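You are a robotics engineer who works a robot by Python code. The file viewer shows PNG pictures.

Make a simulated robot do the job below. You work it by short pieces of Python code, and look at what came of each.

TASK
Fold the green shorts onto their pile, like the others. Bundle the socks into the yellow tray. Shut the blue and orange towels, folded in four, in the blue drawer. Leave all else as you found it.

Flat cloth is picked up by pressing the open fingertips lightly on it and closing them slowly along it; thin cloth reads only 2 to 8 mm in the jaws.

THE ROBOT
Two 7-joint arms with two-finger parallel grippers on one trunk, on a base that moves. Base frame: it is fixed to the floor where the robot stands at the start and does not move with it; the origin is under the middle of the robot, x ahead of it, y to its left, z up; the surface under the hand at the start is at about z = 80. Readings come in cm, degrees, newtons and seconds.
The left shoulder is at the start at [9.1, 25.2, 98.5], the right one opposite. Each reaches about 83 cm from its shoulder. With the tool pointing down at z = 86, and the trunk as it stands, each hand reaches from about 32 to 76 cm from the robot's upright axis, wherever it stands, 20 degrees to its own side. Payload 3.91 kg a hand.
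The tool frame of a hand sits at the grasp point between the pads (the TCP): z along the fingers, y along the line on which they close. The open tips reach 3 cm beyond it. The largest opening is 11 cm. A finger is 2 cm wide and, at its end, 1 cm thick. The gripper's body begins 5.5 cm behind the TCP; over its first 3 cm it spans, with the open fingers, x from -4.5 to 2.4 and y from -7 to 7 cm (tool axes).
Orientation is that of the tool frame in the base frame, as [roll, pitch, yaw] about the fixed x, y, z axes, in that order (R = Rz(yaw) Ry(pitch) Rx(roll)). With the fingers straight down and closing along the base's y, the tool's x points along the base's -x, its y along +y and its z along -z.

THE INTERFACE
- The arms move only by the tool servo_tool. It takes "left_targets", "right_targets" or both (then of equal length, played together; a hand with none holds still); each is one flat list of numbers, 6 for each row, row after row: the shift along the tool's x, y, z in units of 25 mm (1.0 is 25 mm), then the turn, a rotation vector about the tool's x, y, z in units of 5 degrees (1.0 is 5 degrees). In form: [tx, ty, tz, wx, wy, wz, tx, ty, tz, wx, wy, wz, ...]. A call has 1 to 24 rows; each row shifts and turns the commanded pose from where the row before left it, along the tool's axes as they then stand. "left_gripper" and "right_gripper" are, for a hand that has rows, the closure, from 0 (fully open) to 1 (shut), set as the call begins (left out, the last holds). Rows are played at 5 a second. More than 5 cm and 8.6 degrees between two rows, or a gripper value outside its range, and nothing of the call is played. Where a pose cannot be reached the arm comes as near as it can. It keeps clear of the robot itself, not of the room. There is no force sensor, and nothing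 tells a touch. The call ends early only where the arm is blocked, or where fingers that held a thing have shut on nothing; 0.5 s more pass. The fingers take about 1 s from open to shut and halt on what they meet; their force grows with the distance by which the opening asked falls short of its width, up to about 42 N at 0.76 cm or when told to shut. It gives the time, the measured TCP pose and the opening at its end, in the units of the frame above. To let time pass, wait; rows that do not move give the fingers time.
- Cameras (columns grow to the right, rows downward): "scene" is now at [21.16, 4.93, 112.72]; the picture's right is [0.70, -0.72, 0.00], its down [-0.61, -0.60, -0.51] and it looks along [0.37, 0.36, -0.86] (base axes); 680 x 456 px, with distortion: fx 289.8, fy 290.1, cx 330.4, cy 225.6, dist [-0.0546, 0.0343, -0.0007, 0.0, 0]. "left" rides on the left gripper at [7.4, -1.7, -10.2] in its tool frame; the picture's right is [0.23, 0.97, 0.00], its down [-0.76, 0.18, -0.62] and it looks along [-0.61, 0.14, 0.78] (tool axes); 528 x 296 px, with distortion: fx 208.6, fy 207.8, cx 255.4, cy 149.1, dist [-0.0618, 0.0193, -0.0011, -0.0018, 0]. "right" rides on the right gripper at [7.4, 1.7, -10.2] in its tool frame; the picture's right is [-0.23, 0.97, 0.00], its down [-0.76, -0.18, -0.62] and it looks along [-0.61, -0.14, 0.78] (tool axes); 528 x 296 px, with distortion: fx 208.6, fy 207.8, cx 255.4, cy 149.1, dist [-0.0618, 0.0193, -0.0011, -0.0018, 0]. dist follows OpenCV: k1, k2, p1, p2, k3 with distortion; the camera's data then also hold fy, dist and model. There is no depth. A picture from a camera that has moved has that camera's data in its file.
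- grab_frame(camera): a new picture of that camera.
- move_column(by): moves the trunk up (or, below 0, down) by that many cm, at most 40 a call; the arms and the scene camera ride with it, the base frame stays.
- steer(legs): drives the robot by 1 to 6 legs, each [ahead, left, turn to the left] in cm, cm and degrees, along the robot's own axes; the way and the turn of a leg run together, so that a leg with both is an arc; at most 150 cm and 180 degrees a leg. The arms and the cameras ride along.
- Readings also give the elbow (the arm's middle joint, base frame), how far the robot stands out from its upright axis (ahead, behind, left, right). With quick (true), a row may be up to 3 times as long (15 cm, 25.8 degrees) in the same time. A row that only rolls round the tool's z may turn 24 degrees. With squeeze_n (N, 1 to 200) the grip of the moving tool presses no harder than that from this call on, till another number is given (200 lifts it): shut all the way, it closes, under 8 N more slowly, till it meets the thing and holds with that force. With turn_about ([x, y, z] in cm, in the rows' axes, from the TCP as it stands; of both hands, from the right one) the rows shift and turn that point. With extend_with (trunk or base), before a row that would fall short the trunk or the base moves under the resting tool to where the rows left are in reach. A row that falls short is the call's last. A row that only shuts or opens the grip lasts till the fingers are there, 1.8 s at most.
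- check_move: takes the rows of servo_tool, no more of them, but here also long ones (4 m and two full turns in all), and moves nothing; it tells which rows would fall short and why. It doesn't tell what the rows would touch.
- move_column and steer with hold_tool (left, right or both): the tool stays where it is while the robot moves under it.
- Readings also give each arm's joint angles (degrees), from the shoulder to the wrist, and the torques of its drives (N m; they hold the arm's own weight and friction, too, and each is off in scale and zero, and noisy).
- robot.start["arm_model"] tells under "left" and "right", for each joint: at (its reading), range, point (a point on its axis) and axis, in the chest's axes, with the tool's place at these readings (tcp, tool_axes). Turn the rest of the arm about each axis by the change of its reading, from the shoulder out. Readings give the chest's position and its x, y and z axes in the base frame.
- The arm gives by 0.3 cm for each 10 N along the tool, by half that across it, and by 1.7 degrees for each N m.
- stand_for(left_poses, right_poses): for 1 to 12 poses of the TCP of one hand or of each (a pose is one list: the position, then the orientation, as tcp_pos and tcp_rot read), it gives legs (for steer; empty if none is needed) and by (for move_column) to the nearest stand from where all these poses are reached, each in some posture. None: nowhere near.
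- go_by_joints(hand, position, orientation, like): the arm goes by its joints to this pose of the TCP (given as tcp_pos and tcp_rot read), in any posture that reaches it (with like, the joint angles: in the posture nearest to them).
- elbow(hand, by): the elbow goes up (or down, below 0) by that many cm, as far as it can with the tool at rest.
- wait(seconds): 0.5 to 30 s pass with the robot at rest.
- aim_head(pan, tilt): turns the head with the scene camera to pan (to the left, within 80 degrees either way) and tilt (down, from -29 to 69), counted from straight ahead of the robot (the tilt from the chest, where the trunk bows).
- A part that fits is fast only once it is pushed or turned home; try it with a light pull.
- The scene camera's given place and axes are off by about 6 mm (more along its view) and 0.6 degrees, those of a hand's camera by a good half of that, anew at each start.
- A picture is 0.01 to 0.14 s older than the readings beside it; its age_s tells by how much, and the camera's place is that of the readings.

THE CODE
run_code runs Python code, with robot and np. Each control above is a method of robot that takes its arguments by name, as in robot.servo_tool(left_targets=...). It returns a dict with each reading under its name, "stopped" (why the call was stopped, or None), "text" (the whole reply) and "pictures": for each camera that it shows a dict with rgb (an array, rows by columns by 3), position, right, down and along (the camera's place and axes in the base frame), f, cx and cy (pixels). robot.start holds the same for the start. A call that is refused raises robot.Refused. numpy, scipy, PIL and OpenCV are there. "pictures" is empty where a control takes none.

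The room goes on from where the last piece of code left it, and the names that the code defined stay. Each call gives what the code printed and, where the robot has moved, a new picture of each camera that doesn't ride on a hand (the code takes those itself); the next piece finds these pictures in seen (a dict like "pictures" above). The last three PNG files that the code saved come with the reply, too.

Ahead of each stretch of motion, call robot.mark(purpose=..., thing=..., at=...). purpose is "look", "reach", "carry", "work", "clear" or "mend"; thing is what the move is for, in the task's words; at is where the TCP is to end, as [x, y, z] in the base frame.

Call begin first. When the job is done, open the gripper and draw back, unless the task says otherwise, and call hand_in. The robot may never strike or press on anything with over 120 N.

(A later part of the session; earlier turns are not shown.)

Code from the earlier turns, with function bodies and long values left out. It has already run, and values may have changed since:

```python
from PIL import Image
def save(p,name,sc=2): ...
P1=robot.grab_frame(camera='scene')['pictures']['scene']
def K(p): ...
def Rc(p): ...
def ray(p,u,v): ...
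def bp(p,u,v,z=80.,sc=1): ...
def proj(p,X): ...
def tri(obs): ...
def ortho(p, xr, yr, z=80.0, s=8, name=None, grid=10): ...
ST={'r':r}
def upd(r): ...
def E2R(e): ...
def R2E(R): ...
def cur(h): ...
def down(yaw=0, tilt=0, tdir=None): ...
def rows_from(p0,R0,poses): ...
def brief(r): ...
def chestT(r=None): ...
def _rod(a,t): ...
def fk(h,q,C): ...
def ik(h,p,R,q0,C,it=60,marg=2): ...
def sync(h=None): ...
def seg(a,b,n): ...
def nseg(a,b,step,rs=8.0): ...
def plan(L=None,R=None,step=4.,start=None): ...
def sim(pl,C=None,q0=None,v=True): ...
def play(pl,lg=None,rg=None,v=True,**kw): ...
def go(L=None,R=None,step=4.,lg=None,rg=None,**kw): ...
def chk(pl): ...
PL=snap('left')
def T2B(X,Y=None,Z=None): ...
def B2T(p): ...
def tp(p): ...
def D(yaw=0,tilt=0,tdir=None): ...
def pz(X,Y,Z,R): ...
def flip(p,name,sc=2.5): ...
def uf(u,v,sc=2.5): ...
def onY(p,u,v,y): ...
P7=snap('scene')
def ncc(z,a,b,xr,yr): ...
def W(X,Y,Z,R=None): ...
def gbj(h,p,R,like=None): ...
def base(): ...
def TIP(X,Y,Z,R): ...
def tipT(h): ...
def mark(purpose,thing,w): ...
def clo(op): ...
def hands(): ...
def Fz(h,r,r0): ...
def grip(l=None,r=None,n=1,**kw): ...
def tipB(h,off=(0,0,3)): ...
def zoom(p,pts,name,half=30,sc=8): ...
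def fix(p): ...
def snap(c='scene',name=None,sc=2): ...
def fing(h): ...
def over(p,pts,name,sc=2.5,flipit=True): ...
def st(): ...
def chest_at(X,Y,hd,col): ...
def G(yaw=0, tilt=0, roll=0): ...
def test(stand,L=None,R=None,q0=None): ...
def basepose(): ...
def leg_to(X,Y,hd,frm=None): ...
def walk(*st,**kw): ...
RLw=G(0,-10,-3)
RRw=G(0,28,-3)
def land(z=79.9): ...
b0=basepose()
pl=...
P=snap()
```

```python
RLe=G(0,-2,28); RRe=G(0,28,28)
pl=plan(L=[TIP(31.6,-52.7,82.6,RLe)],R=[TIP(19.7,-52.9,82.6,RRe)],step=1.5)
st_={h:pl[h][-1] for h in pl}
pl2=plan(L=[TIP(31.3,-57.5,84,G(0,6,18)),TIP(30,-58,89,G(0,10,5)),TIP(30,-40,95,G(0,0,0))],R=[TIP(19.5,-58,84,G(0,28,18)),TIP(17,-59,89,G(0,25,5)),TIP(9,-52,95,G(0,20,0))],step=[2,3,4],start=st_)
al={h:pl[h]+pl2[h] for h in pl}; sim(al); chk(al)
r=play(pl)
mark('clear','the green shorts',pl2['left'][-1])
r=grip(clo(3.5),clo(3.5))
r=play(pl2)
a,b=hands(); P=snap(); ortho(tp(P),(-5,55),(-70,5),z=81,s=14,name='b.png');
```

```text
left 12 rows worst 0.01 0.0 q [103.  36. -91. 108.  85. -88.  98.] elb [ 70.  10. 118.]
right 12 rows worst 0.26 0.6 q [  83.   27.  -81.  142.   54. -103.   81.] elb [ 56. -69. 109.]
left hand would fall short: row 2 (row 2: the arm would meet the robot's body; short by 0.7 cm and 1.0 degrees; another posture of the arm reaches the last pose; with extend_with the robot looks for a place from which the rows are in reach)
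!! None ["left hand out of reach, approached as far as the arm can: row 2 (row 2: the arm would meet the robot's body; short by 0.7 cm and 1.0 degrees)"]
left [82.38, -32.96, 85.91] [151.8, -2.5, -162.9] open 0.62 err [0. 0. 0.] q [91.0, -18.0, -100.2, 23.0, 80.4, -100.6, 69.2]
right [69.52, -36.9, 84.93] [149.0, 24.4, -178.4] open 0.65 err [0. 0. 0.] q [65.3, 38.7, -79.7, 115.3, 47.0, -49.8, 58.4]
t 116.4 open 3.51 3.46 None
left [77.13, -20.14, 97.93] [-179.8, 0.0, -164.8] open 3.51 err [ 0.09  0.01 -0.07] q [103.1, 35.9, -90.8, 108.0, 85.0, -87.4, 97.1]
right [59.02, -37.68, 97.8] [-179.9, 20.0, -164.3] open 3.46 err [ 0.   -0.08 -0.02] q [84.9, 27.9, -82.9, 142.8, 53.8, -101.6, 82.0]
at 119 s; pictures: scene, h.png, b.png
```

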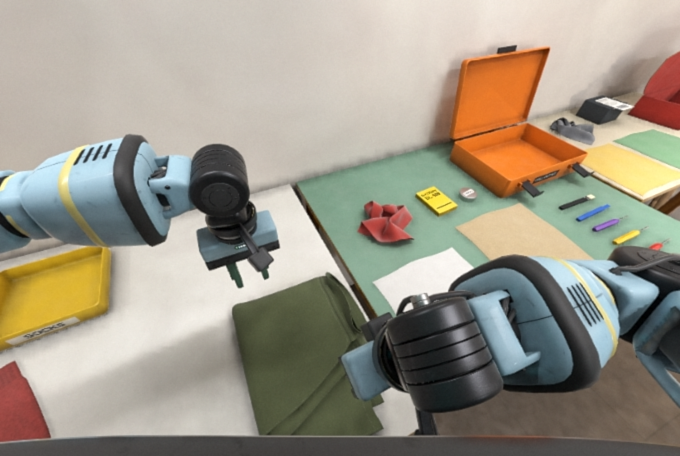

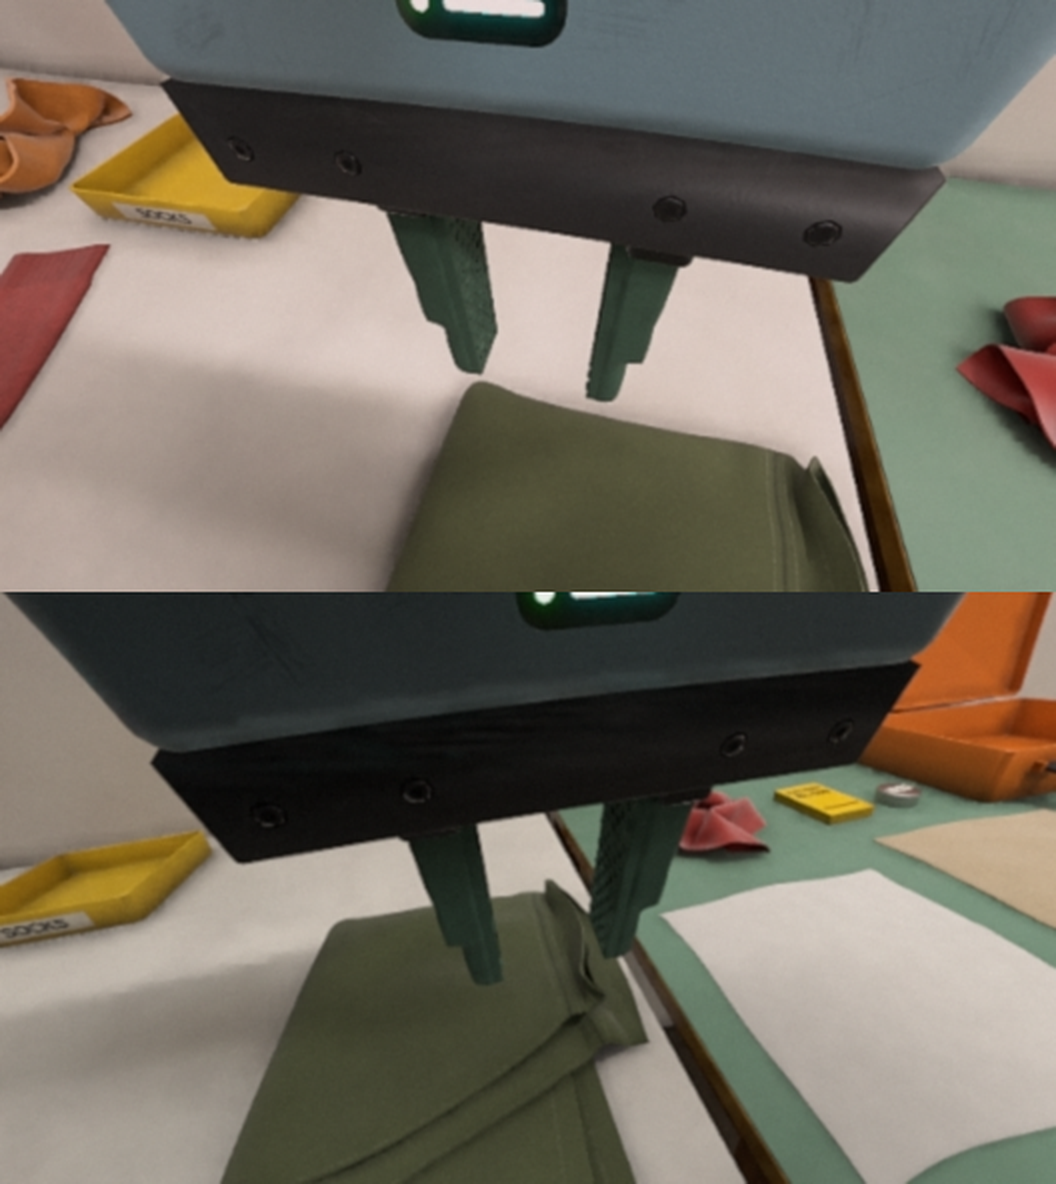

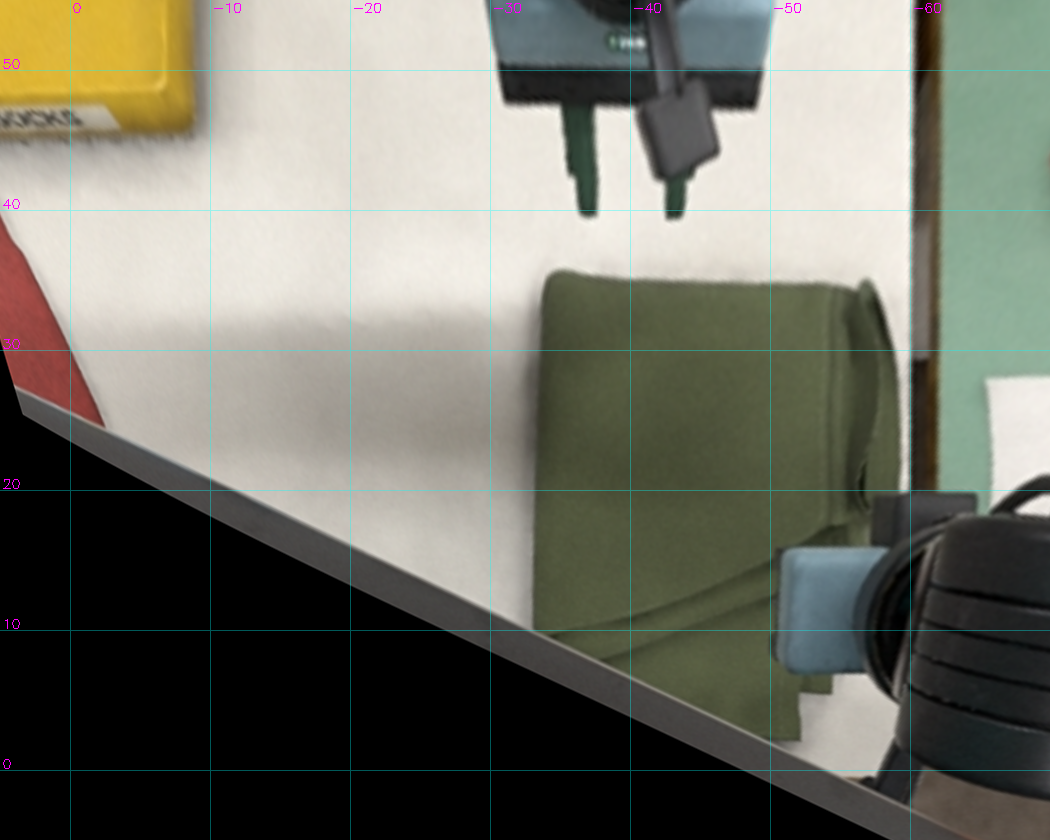

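```python
RLf=G(0,0,-4); RRf=G(0,15,-4)
pl=plan(L=[TIP(30,-36.3,84.5,RLf)],R=[TIP(13,-36.3,84.5,RRf)]); sim(pl); chk(pl)
pl_=plan(L=[TIP(30,-36.3,84.5,RLf),TIP(30,-36.3,80,RLf),TIP(30,-46,106,G(0,0,0))],R=[TIP(13,-36.3,84.5,RRf),TIP(13,-36.3,80,RRf),TIP(13,-46,106,G(0,15,0))]); sim(pl_); chk(pl_)
for s in((-22,5,35,22),(-20,8,35,22),(-20,10,30,22)):
    print(s)
    test(s,TIP(32,62.3,106,G(90,10,-15)),TIP(32,45.3,106,G(90,25,-15)))
    test(s,TIP(9,62.3,85,G(90,10,-35)),TIP(9,45.3,85,G(90,25,-35)))
```

```text
left 5 rows worst 0.0 0.0 q [ 92.  43. -96. 110.  73. -74.  95.] elb [ 67.  14. 114.]
right 5 rows worst 0.0 0.0 q [  77.   -4.  -96.  110.   44. -100.   86.] elb [ 59. -52. 103.]
every row is in reach
left 14 rows worst 0.0 0.0 q [113.  25. -84.  97.  95. -97.  98.] elb [ 71.   4. 124.]
right 14 rows worst 0.0 0.0 q [  96.    9.  -68.  128.   76. -113.   85.] elb [ 62. -60. 115.]
every row is in reach
(-22, 5, 35, 22)
   left err 4.7 2.9 q [ 117.   11. -104.   41.   98.  -70.   86.] elbT [ -8.  50. 125.] wrT [ 22.  56. 125.]
   right err 0.0 0.0 q [106.   5. -76.  59.  67. -75.  -5.] elbT [ 23.   6. 120.] wrT [ 27.  36. 125.]
   left err 0.0 0.0 q [ 64.  54. -61.  98.  48. -52. 104.] elbT [-34.  58. 107.] wrT [ -3.  58. 103.]
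   right err 0.0 0.0 q [  89.  -12. -105.   79.   30.  -81.   41.] elbT [ 15.  12. 109.] wrT [ -2.  36. 101.]
(-20, 8, 35, 22)
   left err 0.0 0.0 q [110.  -2. -65.  17.  61. -82.  74.] elbT [ -2.  47. 123.] wrT [ 26.  58. 127.]
   right err 0.0 0.0 q [105.  11. -76.  73.  66. -78.   3.] elbT [ 27.   6. 119.] wrT [ 27.  36. 125.]
   left err 0.0 0.0 q [ 61.  56. -62. 106.  44. -54. 110.] elbT [-34.  61. 107.] wrT [ -3.  58. 103.]
   right err 0.0 0.0 q [  89.  -10. -106.   88.   29.  -86.   46.] elbT [ 18.  14. 109.] wrT [ -2.  36. 101.]
(-20, 10, 30, 22)
   left err 0.0 0.0 q [105.  14. -65.  47.  60. -90.  89.] elbT [ -4.  55. 120.] wrT [ 26.  58. 127.]
   right err 0.0 0.0 q [105.   7. -76.  72.  67. -77.  -0.] elbT [ 26.   6. 120.] wrT [ 27.  36. 125.]
   left err 0.0 0.0 q [ 58.  64. -62. 114.  39. -53. 120.] elbT [-33.  65. 108.] wrT [ -3.  58. 103.]
   right err 0.0 0.0 q [  88.  -12. -107.   89.   28.  -85.   45.] elbT [ 17.  13. 109.] wrT [ -2.  36. 101.]
at 119 s; pictures: scene
```

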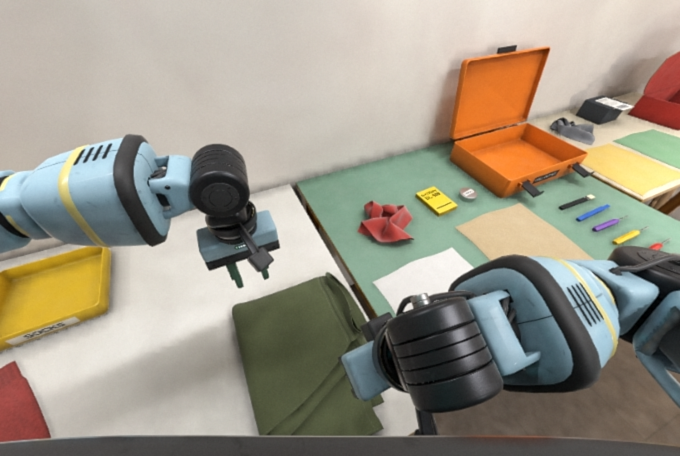

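```python
mark('reach','the green shorts',TIP(30,-36.3,80,RLf))
r=play(pl,lg=clo(9),rg=clo(9))
a,b=land()
```

```text
left [75.99, -16.42, 87.4] [-176.2, -0.1, -164.9] open 8.94 err [-0.   -0.04 -0.09] q [92.7, 42.5, -96.9, 109.5, 73.1, -74.0, 94.2]
right [58.88, -21.15, 87.38] [-176.0, 15.1, -163.5] open 9.04 err [ 0.02 -0.01 -0.01] q [78.5, -3.7, -97.8, 110.4, 45.2, -98.7, 87.4]
at 121 s; pictures: scene, h.png
```

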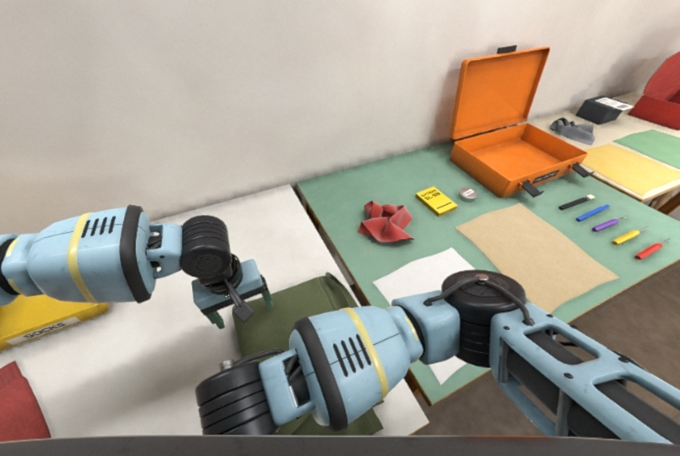

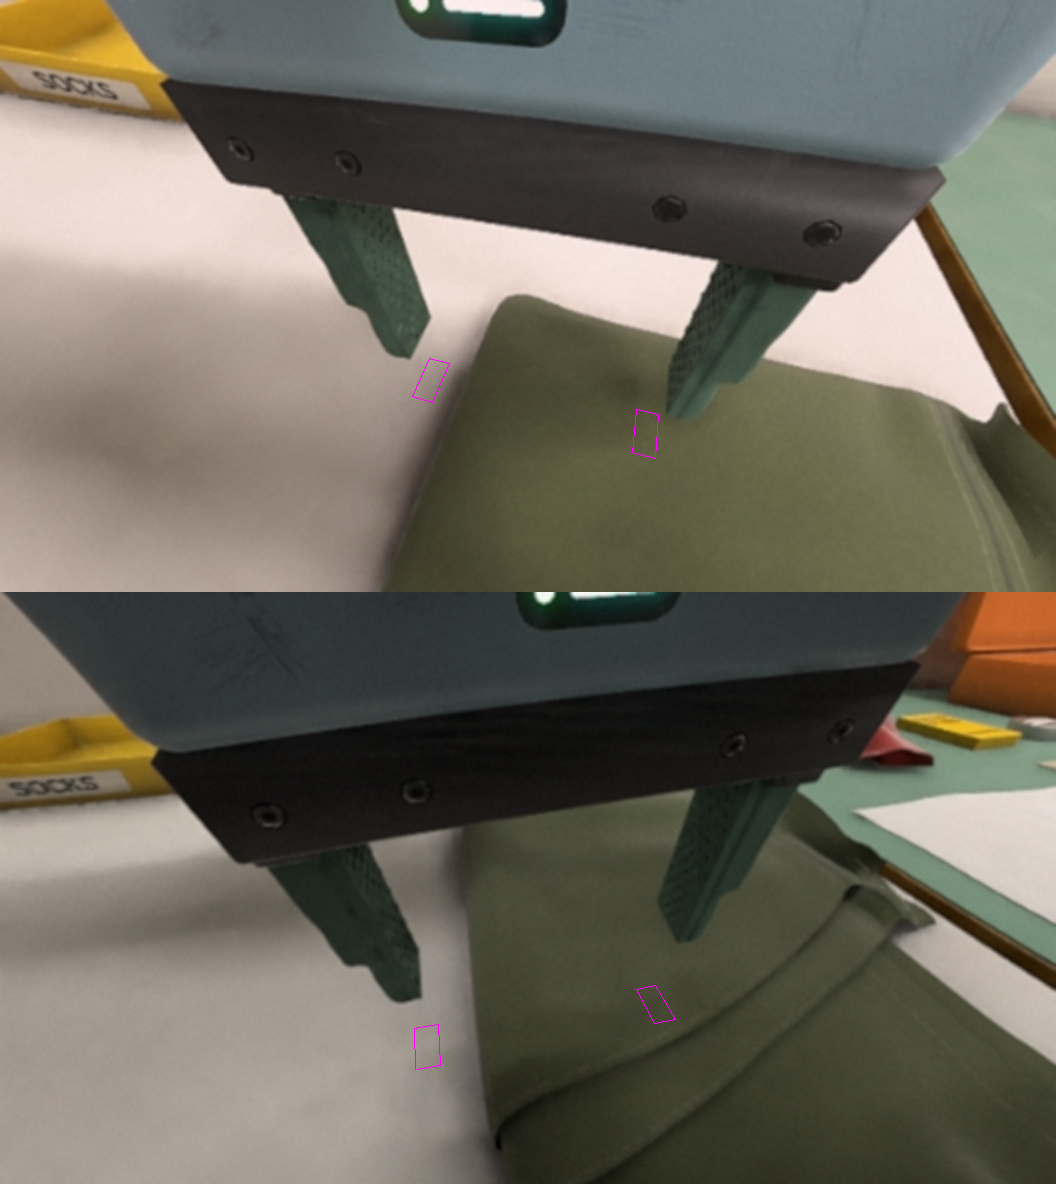

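```python
r0=ST['r']
r=go(L=[TIP(29.7,-36.6,82,RLf),TIP(29.7,-36.6,79.7,RLf)],R=[TIP(13.8,-36.9,82,RRf),TIP(13.8,-36.9,80.0,RRf)],step=1.3,v=False); st()
r=grip(1,1,squeeze_n=30); st()
a,b=hands(); Image.open('h.png').save('a.png')
mark('carry','the green shorts',TIP(9,62,85,RLf))
r=go(L=[TIP(29.7,-37,83,RLf),TIP(29.7,-39.5,90,G(0,0,-8))],R=[TIP(13.8,-37.3,83,RRf),TIP(13.8,-39.7,90,G(0,15,-8))],step=[1.5,2.5])
a,b=hands()
```

```text
[('l', array([ 29.76, -36.64,  80.09]), np.float64(0.39), array([-0.4,  0.4, 11.8])), ('r', array([ 13.83, -36.85,  80.41]), np.float64(0.4), array([ 1.6, -2.5, 10.6]))]
t 125.5 open 1.78 1.67 None
[('l', array([ 29.68, -37.11,  80.45]), np.float64(0.75), array([ 0.1, -7.9, 16.3])), ('r', array([ 14.  , -36.9 ,  80.72]), np.float64(0.71), array([ 5.9, -0.7, 18.1]))]
left [76.43, -19.36, 92.73] [-172.0, -0.3, -164.8] open 1.54 err [-0.07 -0.02 -0.24] q [96.2, 41.1, -92.3, 111.5, 77.4, -76.0, 96.1]
right [60.59, -24.01, 92.95] [-171.9, 15.2, -162.6] open 1.32 err [ 0.1  -0.01  0.08] q [89.9, -1.9, -96.0, 115.4, 56.1, -101.2, 90.0]
at 127 s; pictures: scene, a.png, h.png
```

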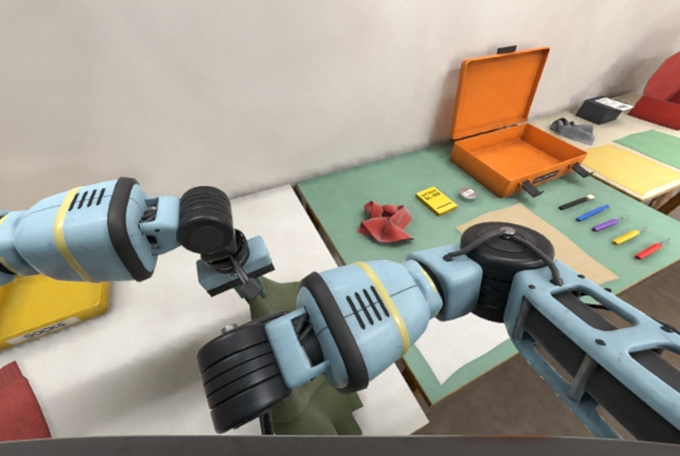

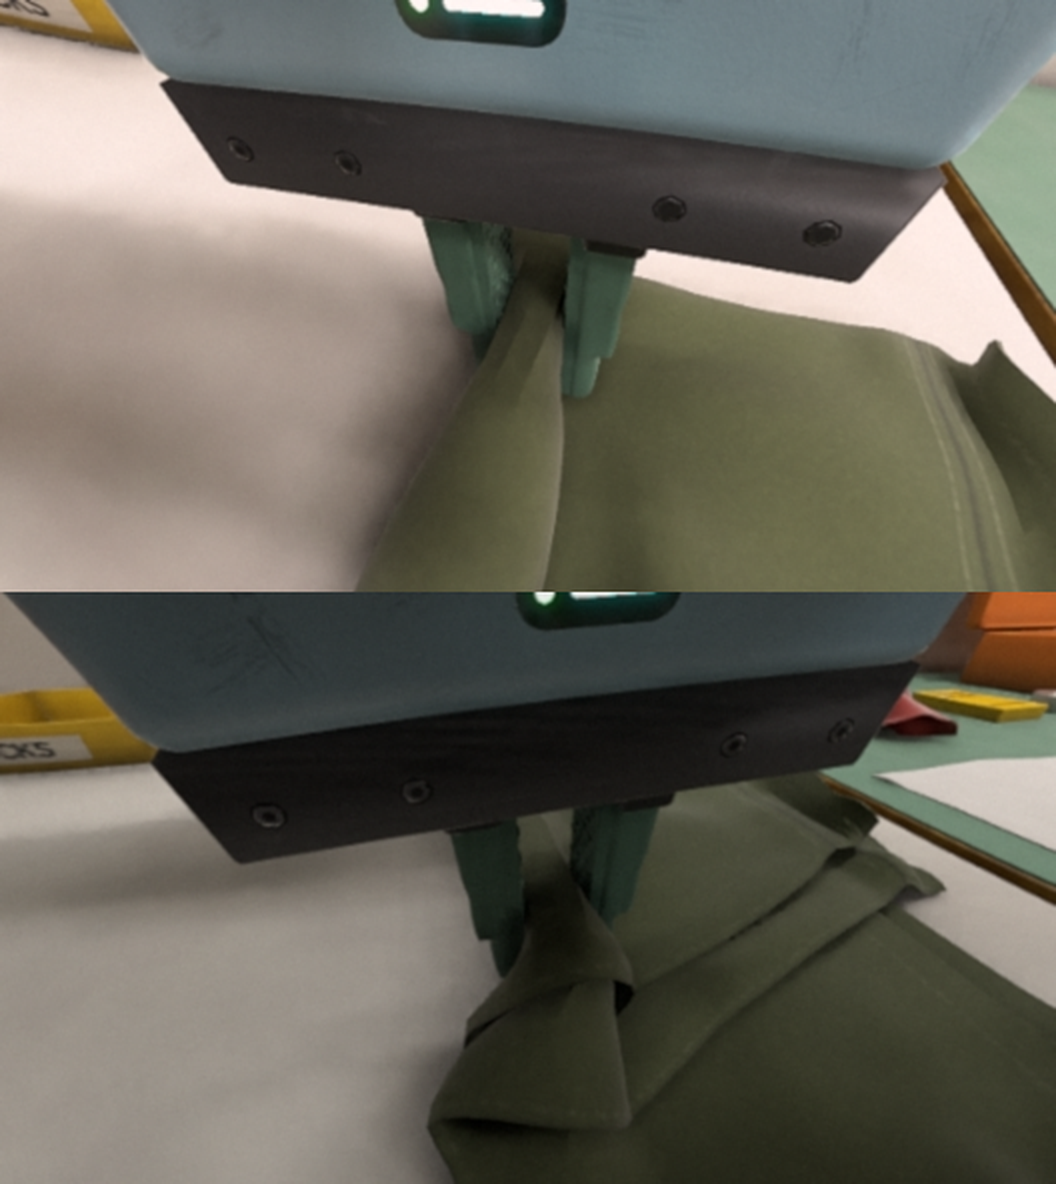

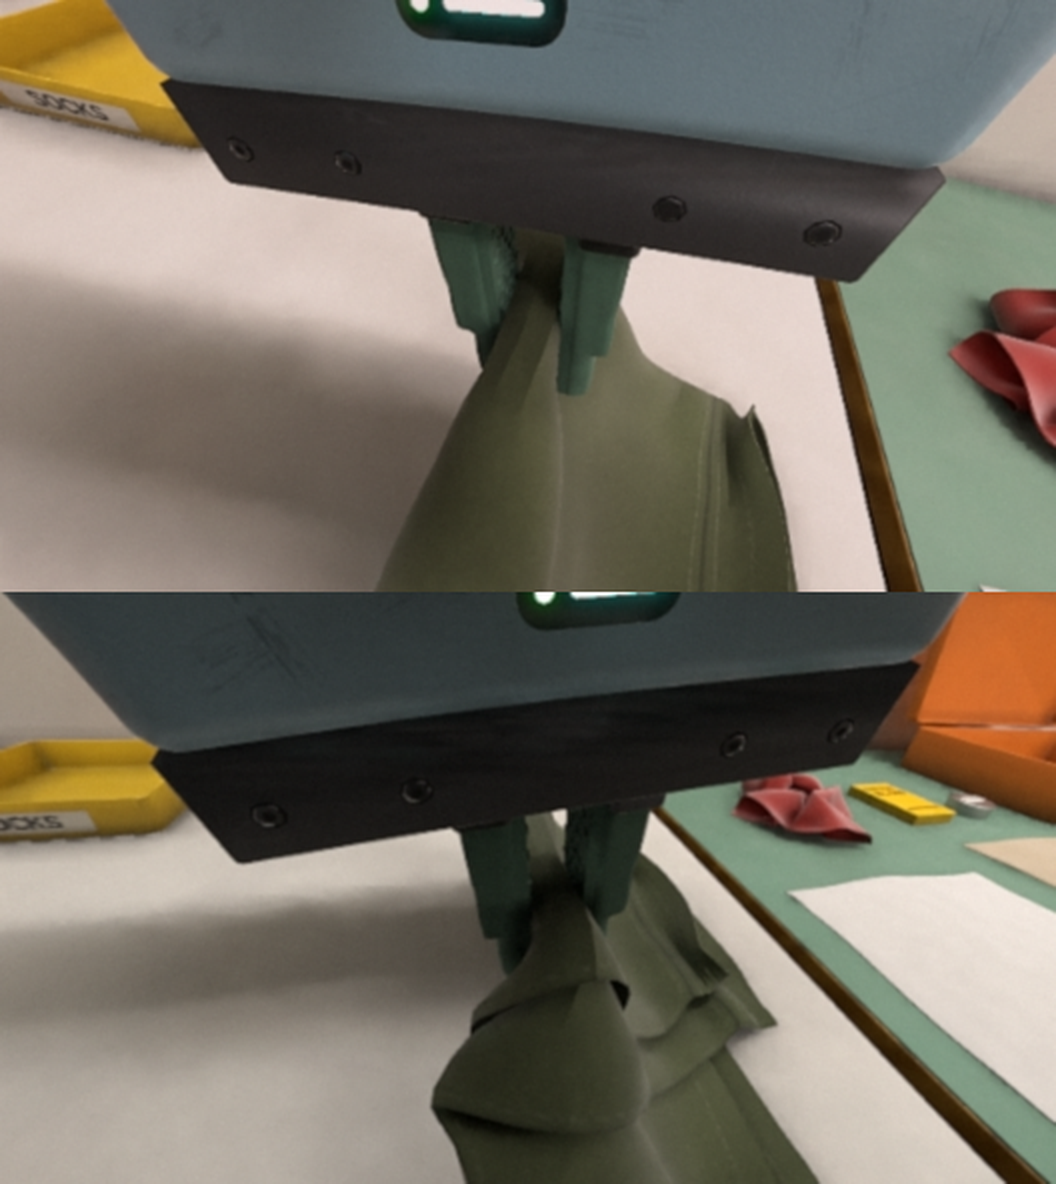

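```python
pl=plan(L=[TIP(29.7,-42,100,G(0,0,-8)),TIP(31,-41,111,G(0,5,-10))],R=[TIP(13.8,-42,100,G(0,15,-8)),TIP(15.2,-41,111,G(0,20,-10))],step=3); sim(pl); chk(pl)
r=play(pl)
a,b=hands(); Image.open('h.png').save('a.png')
r=walk((-21,-15,2.5),(-18.5,4,30)); brief(r)
r=upd(robot.aim_head(pan=15,tilt=42))
a,b=hands()
```

```text
left 8 rows worst 0.0 0.0 q [116.  39. -80. 110.  95. -93.  98.] elb [ 69.  12. 126.]
right 8 rows worst 0.01 0.0 q [ 112.   -4.  -74.  117.   81. -113.   89.] elb [ 64. -52. 124.]
every row is in reach
left [77.84, -20.38, 113.77] [-169.8, 4.4, -163.9] open 1.54 err [-0.04  0.03 -0.17] q [116.1, 39.1, -79.5, 110.5, 95.6, -92.8, 97.8]
right [61.97, -24.87, 113.7] [-169.4, 19.7, -161.2] open 1.3 err [ 0.05 -0.   -0.08] q [125.6, -0.9, -82.7, 116.6, 89.1, -99.0, 90.6]
walk [[-8.0, 17.3, 27.6], [7.8, 17.7, 27.5]] None -> [-18.55   3.81  30.03] tips [ 14.89  38.13 110.79] [  5.97  25.22 110.98] open 1.43 1.19
t 134.9 stopped None
  left [41.02, 51.05, 113.73] [-169.9, 4.6, -109.0] open 1.43 q [116.1, 39.0, -79.5, 110.5, 95.5, -92.8, 97.6] elb [9.52, 62.19, 125.3]
  right [35.64, 35.47, 113.75] [-169.4, 19.8, -106.0] open 1.19 q [125.6, -0.8, -82.7, 116.8, 89.0, -99.0, 90.5] elb [59.19, 19.21, 131.31]
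  base [18.54, 9.1, 45.5] chest [20.31, 10.46, 121.55] [0.6656, 0.6784, -0.3111] travel [-46.5, 5.0] out [49.0, 28.0, 50.0, 31.0]
at 136 s; pictures: scene, a.png, h.png
```

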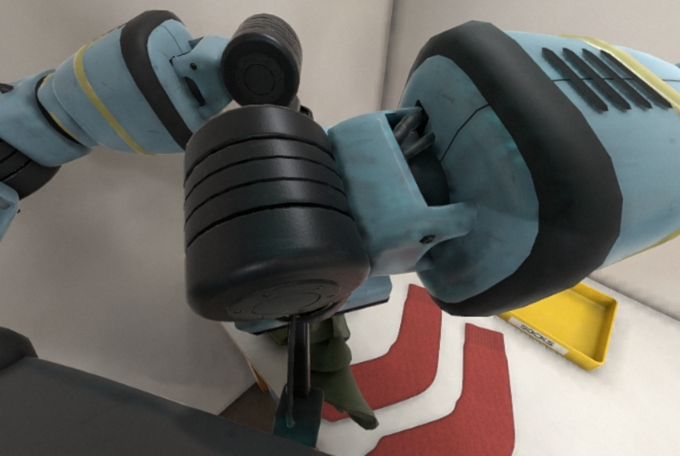

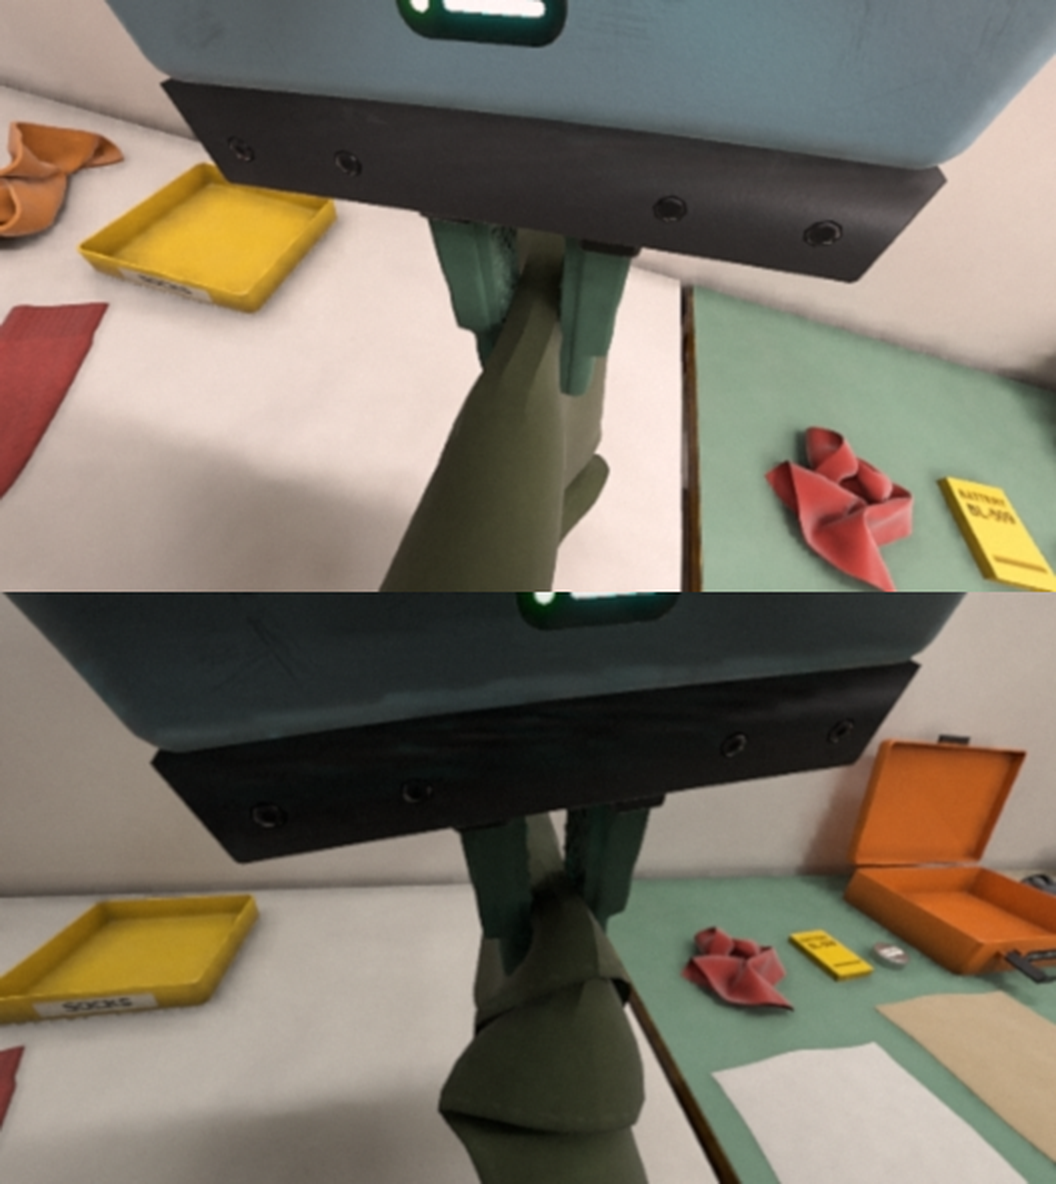

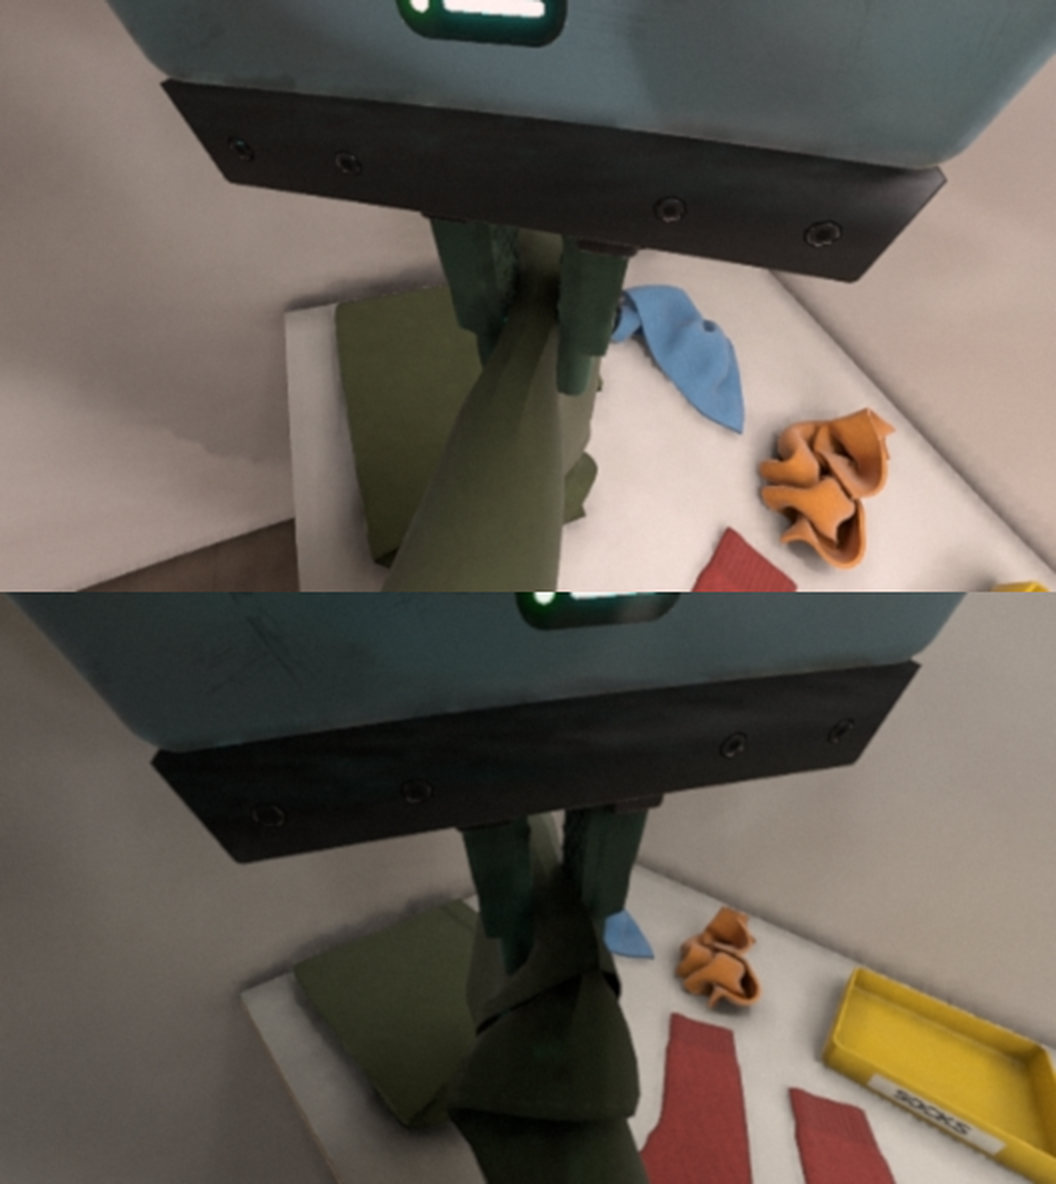

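```python
print('wall',B2T(bp(a,*uf(80,590,2),0)),B2T(bp(a,*uf(293,520,2),0)))
print('table corner',B2T(bp(a,*uf(285,313,2),79.7)),B2T(bp(b,*uf(241,992-592,2),79.7)),B2T(bp(PL,*uf(176,608),79.7)))
X,e=tri([(a,*uf(336,305,2)),(b,*uf(293,968-592,2)),(PL,*uf(253,518))]); print('pile NL',B2T(X),e)
X,e=tri([(a,*uf(376,562,2)),(b,*uf(408,1124-592,2)),(PL,*uf(652,672))]); print('pile NR',B2T(X),e)
X,e=tri([(PL,*uf(655,304)),(P1,393/2+4,551/2),(P7,51,268)]); print('pile waist R',B2T(X),e)
X,e=tri([(PL,*uf(750,397)),(P7,91,283)]); print('pile hem R',B2T(X),e)
ortho(tp(PL),(-5,45),(25,80),z=82,s=18,name='a.png',grid=5);
def LAY(X,z,ro,Y=62.3,yaw=90): return TIP(X,Y,z,G(yaw,10,ro)),TIP(X,Y-15.8,z,G(yaw,25,ro))
w1=(TIP(26,52,110.5,G(75,8,-20)),TIP(26-15.8*np.cos(np.radians(75)),52-15.8*np.sin(np.radians(75)),110.5,G(75,23,-20)))
ws=[w1,LAY(32,109,-30),LAY(29,104,-30),LAY(22,98,-35),LAY(14,91,-40),LAY(9.5,86.5,-40)]
pl=plan(L=[w[0] for w in ws],R=[w[1] for w in ws],step=3)
def trace(pl,h,every=3):
    q=np.array(ST['r'][h+'_joint angles']);C=chestT()
    for i,(p,R) in enumerate(pl[h]):
        q,e,er,pts=ik(h,p,R,q,C)
        if i%every==0 or i==len(pl[h])-1: print(i,round(e,1),q.round(0),'elb',B2T(pts[3]).round(0),'wr',B2T(pts[5]).round(0))
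trace(pl,'left'); sim(pl); chk(pl)
```

```text
wall [-60.41  67.56   0.  ] [-19.49  67.49   0.  ]
table corner [-0.65 67.98 79.7 ] [ 0.67 69.23 79.7 ] [-0.53 69.22 79.7 ]
pile NL [ 5.6  63.94 84.57] [array([-0.1,  0.5]), array([2.1, 0.4]), array([-4.2,  0.7])]
pile NR [ 5.79 38.48 82.91] [array([0.5, 2.3]), array([ 1.1, -1. ]), array([-3. ,  1.1])]
pile waist R [31.52 47.04 84.05] [array([-3.1,  3.1]), array([1.7, 3.2]), array([-6.7,  2. ])]
pile hem R [26.43 37.9  81.41] [array([-1.5,  3. ]), array([-0.4,  2.9])]
0 0.0 [116.  39. -80. 107.  93. -92.  97.] elb [-13.  58. 125.] wr [ 12.  41. 132.]
3 0.0 [115.  39. -81.  96.  88. -88.  95.] elb [-13.  57. 125.] wr [ 15.  46. 132.]
6 0.0 [114.  36. -81.  83.  84. -83.  93.] elb [-12.  57. 124.] wr [ 18.  51. 131.]
9 0.0 [112.  34. -81.  71.  79. -76.  94.] elb [-11.  56. 123.] wr [ 20.  56. 129.]
12 0.0 [108.  35. -82.  68.  75. -68.  96.] elb [-11.  57. 121.] wr [ 20.  58. 125.]
15 0.0 [102.  47. -83.  84.  70. -61. 104.] elb [-17.  59. 119.] wr [ 14.  58. 119.]
18 0.0 [ 95.  58. -85.  97.  63. -52. 110.] elb [-23.  61. 117.] wr [  7.  58. 114.]
21 0.0 [ 86.  67. -86. 106.  53. -41. 117.] elb [-30.  60. 115.] wr [  0.  58. 108.]
24 0.0 [ 80.  72. -88. 108.  45. -34. 121.] elb [-33.  60. 115.] wr [ -4.  58. 103.]
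left 25 rows worst 0.0 0.0 q [ 80.  72. -88. 108.  45. -34. 121.] elb [-10.  59. 115.]
right 25 rows worst 0.58 1.5 q [ 71. -21. -90.  71.   7. -86.  23.] elb [ 46.  22. 103.]
right hand would fall short: row 20, 21, 22, 23, 24 (row 20: the arm would meet the robot's body; short by 0.9 cm and 0.0 degrees; no clear posture reaches the last pose from here; it does with the base 7.1 cm ahead and 7.1 to the left; it does with the tool turned by [2.0, 11.0, 10.0] degrees about the base axes; with extend_with the robot looks for a place from which the rows are in reach)
at 139 s; pictures: scene, a.png
```

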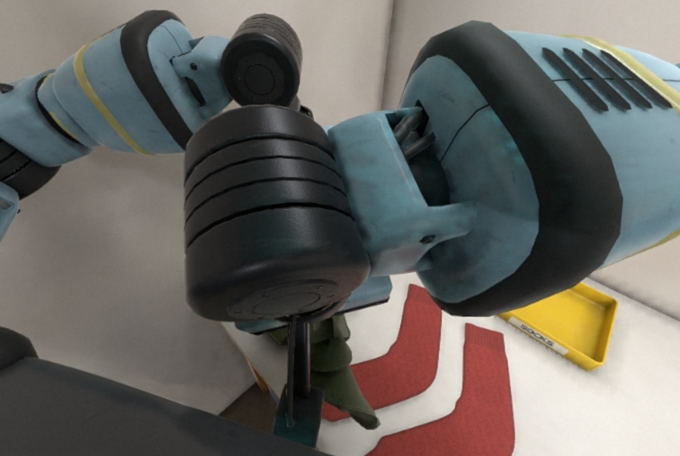

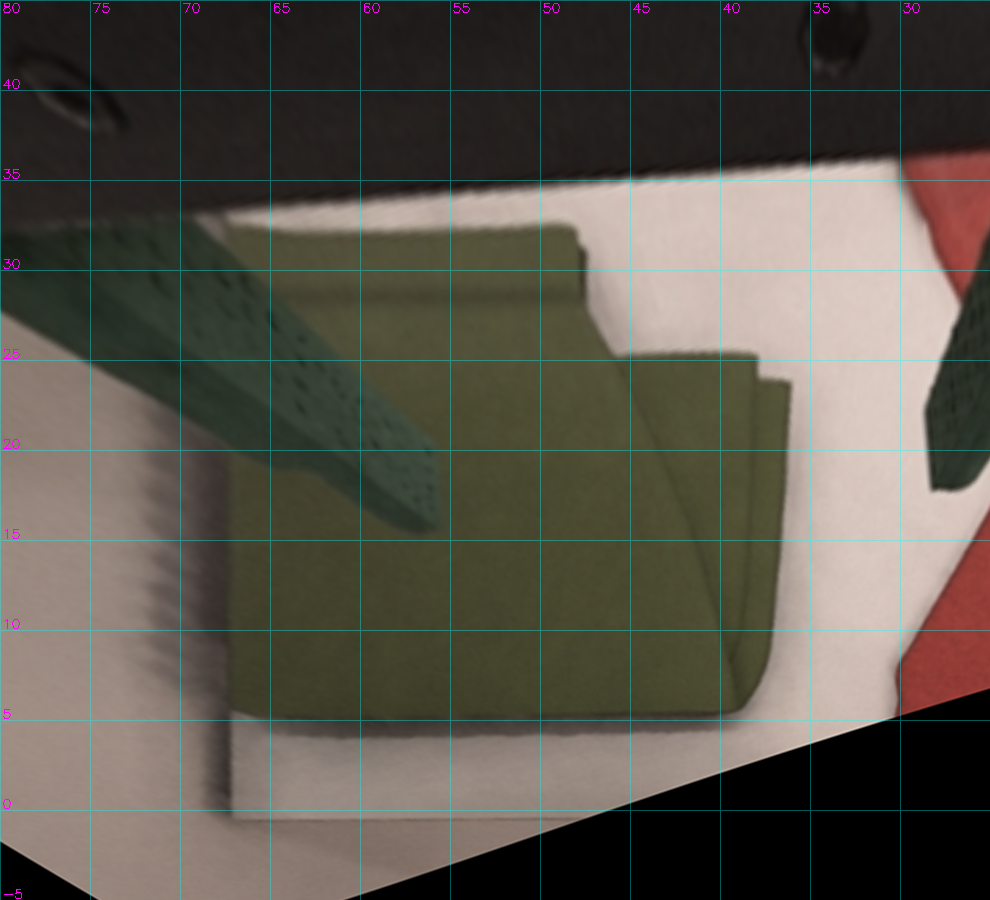

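```python
def mk(ro=-35,Y=60.3,tl=8,tr=23):
    def LAY(X,z,ro): return TIP(X,Y,z,G(90,tl,ro)),TIP(X,Y-15.8,z,G(90,tr,ro))
    return [LAY(32,110.5,-28),LAY(29.5,105,-28),LAY(22.5,99,-30),LAY(14.5,92,ro),LAY(9.5,87,ro)]
q0={h:ST['r'][h+'_joint angles'] for h in('left','right')}
def evals(s,ws):
    C=chest_at(*s); out=[]
    for k,h in enumerate(('left','right')):
        q=np.array(q0[h]); E=0; ey=-99; q2=99
        for w in ws:
            q,e,er,pts=ik(h,*w[k],q,C); E=max(E,e); ey=max(ey,B2T(pts[3])[1]); q2=min(q2,q[1])
        out.append((round(E,1),round(ey,1),round(q2)))
    return out
for s in((-18.5,3.8,30,22),(-18.5,3.8,38,22),(-18.5,8,40,22),(-19,10,45,22),(-17,6,45,22),(-22,10,38,22)):
    print(s,evals(s,mk()),evals(s,mk(-25,tl=0,tr=15)))
ws=[w1]+mk(-28,tl=3,tr=18); pl=plan(L=[w[0] for w in ws],R=[w[1] for w in ws],step=3); trace(pl,'left'); sim(pl); chk(pl)
```

```text
(-18.5, 3.8, 30, 22) [(np.float64(0.0), np.float64(60.6), 29), (np.float64(0.0), np.float64(10.6), -21)] [(np.float64(0.0), np.float64(60.5), 28), (np.float64(0.3), np.float64(11.0), -21)]
(-18.5, 3.8, 38, 22) [(np.float64(0.0), np.float64(58.8), 13), (np.float64(0.0), np.float64(14.5), -16)] [(np.float64(0.0), np.float64(58.6), 9), (np.float64(0.0), np.float64(14.5), -16)]
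(-18.5, 8, 40, 22) [(np.float64(0.0), np.float64(62.4), 10), (np.float64(0.0), np.float64(17.6), -9)] [(np.float64(0.0), np.float64(62.3), 9), (np.float64(0.0), np.float64(17.4), -7)]
(-19, 10, 45, 22) [(np.float64(0.0), np.float64(62.8), -1), (np.float64(0.0), np.float64(20.3), -1)] [(np.float64(0.0), np.float64(62.7), -5), (np.float64(0.0), np.float64(19.8), 1)]
(-17, 6, 45, 22) [(np.float64(0.0), np.float64(59.1), 2), (np.float64(0.0), np.float64(18.8), -8)] [(np.float64(0.0), np.float64(58.9), -3), (np.float64(0.0), np.float64(18.4), -6)]
(-22, 10, 38, 22) [(np.float64(0.0), np.float64(64.6), 5), (np.float64(0.0), np.float64(16.3), -4)] [(np.float64(0.0), np.float64(64.4), 3), (np.float64(0.0), np.float64(16.3), -3)]
0 0.0 [116.  39. -80. 107.  93. -92.  97.] elb [-13.  58. 125.] wr [ 12.  41. 132.]
3 0.0 [115.  39. -81.  96.  88. -88.  95.] elb [-13.  57. 125.] wr [ 15.  46. 132.]
6 0.0 [114.  36. -81.  83.  84. -83.  93.] elb [-12.  57. 124.] wr [ 18.  51. 131.]
9 0.0 [112.  33. -80.  69.  83. -78.  91.] elb [-10.  56. 124.] wr [ 20.  56. 130.]
12 0.0 [110.  32. -79.  61.  83. -73.  90.] elb [ -9.  56. 122.] wr [ 21.  59. 128.]
15 0.0 [105.  40. -80.  74.  80. -68.  95.] elb [-13.  58. 120.] wr [ 17.  59. 123.]
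18 0.0 [ 99.  51. -81.  88.  77. -62.  99.] elb [-19.  60. 118.] wr [ 12.  59. 118.]
21 0.0 [ 93.  59. -84.  98.  74. -57. 102.] elb [-25.  61. 116.] wr [  6.  59. 113.]
24 0.0 [ 87.  66. -86. 104.  69. -50. 103.] elb [-29.  61. 115.] wr [  1.  59. 108.]
25 0.0 [ 85.  68. -87. 105.  68. -48. 103.] elb [-30.  60. 115.] wr [ -1.  59. 106.]
left 26 rows worst 0.0 0.0 q [ 85.  68. -87. 105.  68. -48. 103.] elb [ -8.  60. 115.]
right 26 rows worst 0.03 0.1 q [ 80. -21. -90.  70.  29. -88.  27.] elb [ 48.  23. 107.]
right hand would fall short: row 21, 22, 23, 24 (row 21: the arm would meet the robot's body; short by 0.9 cm and 0.0 degrees; no clear posture reaches the last pose from here; it does with the base 7.1 cm ahead and 7.1 to the left; it does with the tool turned by [5.0, 12.0, 8.0] degrees about the base axes; with extend_with the robot looks for a place from which the rows are in reach)
at 139 s; pictures: scene
```

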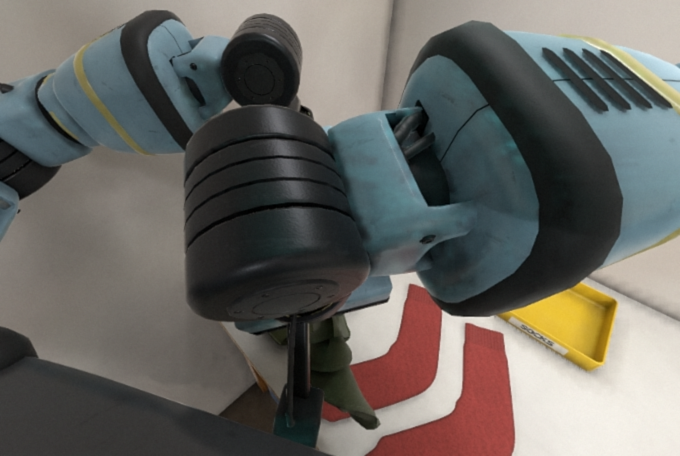

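```python
print(evals((-20,5,44,22),mk()))
r=walk((-20,5,44)); print(B2T(r['left_elbow']),r['stands out'])
ws=mk(); pl=plan(L=[w[0] for w in ws],R=[w[1] for w in ws],step=3); trace(pl,'left'); sim(pl); chk(pl)
```

```text
[(np.float64(9.8), np.float64(50.1), -14), (np.float64(0.0), np.float64(16.5), -6)]
walk [[-0.5, 1.8, 14.0]] None -> [-20.06   4.59  43.91] tips [  4.11  46.2  110.69] [ -1.4   31.6  110.92] open 1.43 1.13
[-27.49  58.18 125.21] [49.0, 28.0, 50.0, 31.0]
0 0.0 [116.  37. -80. 106.  94. -91.  97.] elb [-26.  58. 125.] wr [  2.  47. 132.]
3 0.0 [115.  30. -81.  91.  89. -87.  94.] elb [-22.  57. 125.] wr [  7.  50. 132.]
6 0.0 [114.  21. -81.  73.  85. -81.  91.] elb [-18.  55. 125.] wr [ 12.  53. 131.]
9 0.0 [114.   9. -81.  48.  83. -75.  84.] elb [-12.  50. 125.] wr [ 18.  56. 130.]
12 0.1 [114. -12. -78.   4.  85. -68.  64.] elb [ -5.  41. 125.] wr [ 21.  57. 128.]
15 2.0 [110. -11. -78.   4.  86. -69.  61.] elb [ -5.  42. 123.] wr [ 20.  59. 123.]
18 4.7 [106.  -7. -79.   4.  89. -72.  56.] elb [ -6.  43. 120.] wr [ 18.  62. 119.]
21 7.7 [101.  -2. -78.   4.  95. -72.  47.] elb [ -8.  46. 117.] wr [ 14.  67. 113.]
24 9.5 [ 95.   4. -77.   4. 102. -72.  37.] elb [-10.  48. 114.] wr [  9.  70. 106.]
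25 9.9 [ 92.   5. -77.   4. 104. -72.  34.] elb [-11.  48. 113.] wr [  7.  71. 104.]
left 26 rows worst 9.86 25.6 q [ 92.   5. -77.   4. 104. -72.  34.] elb [ 14.  54. 113.]
right 26 rows worst 0.0 0.0 q [  99.   -7. -112.   90.   42.  -85.   55.] elb [ 51.  31. 115.]
left hand would fall short: row 11 (row 11: the arm is stretched; short by 0.8 cm and 1.0 degrees; another posture of the arm reaches the last pose; with extend_with the robot looks for a place from which the rows are in reach)
at 141 s; pictures: scene
```

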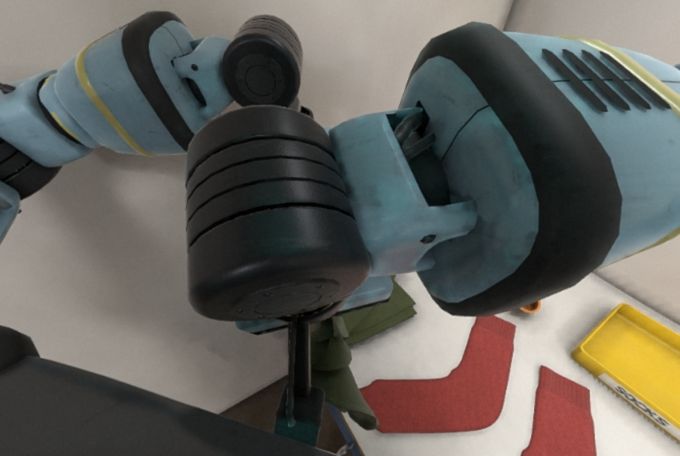

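```python
def LAY(X,z,ro,Y=60.3,tl=9,tr=24): return TIP(X,Y,z,G(90,tl,ro)),TIP(X,Y-15.8,z,G(90,tr,ro))
ws=[LAY(31.5,109.5,-40),LAY(29.5,104.5,-38),LAY(22.5,98.5,-38),LAY(14.5,91.5,-40),LAY(9.7,87,-42)]
pl=plan(L=[w[0] for w in ws],R=[w[1] for w in ws],step=3); trace(pl,'left'); sim(pl); chk(pl)
pl=plan(L=[ws[0][0]],R=[ws[0][1]],step=2.5)
r=play(pl); print(B2T(r['left_elbow']))
a,b=hands(); P=snap('scene','a.png')
```

```text
0 0.0 [115.  38. -80. 107.  93. -90.  97.] elb [-27.  58. 125.] wr [  1.  47. 132.]
3 0.0 [113.  33. -80.  95.  87. -83.  96.] elb [-24.  57. 124.] wr [  5.  50. 131.]
6 0.0 [111.  26. -80.  82.  81. -75.  95.] elb [-20.  56. 123.] wr [ 10.  53. 129.]
9 0.0 [109.  18. -79.  65.  77. -66.  93.] elb [-16.  54. 122.] wr [ 14.  55. 127.]
12 0.0 [106.  12. -79.  53.  75. -58.  91.] elb [-13.  52. 120.] wr [ 17.  57. 124.]
15 0.0 [101.  22. -82.  68.  70. -55.  98.] elb [-18.  55. 118.] wr [ 13.  57. 119.]
18 0.0 [ 96.  32. -84.  82.  64. -52. 105.] elb [-24.  57. 115.] wr [  7.  57. 114.]
21 0.0 [ 90.  42. -86.  93.  57. -46. 110.] elb [-30.  58. 113.] wr [  1.  57. 108.]
24 0.0 [ 83.  49. -86.  98.  49. -38. 113.] elb [-35.  58. 111.] wr [ -5.  57. 103.]
left 25 rows worst 0.01 0.0 q [ 83.  49. -86.  98.  49. -38. 113.] elb [-11.  57. 111.]
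right 25 rows worst 0.0 0.0 q [ 100.  -10. -116.   89.   39.  -88.   57.] elb [ 50.  32. 115.]
every row is in reach
left [50.04, 76.03, 111.75] [-139.7, 6.9, -68.5] open 1.35 err [ 0.07  0.08 -0.02] q [108.4, 9.8, -78.3, 48.5, 76.0, -58.7, 89.0]
right [54.53, 60.05, 111.56] [-137.7, 18.3, -58.7] open 1.05 err [ 0.    0.01 -0.04] q [122.4, 17.1, -102.5, 89.6, 57.9, -76.7, 24.2]
[-12.29  50.86 121.81]
at 149 s; pictures: scene, h.png, a.png
```

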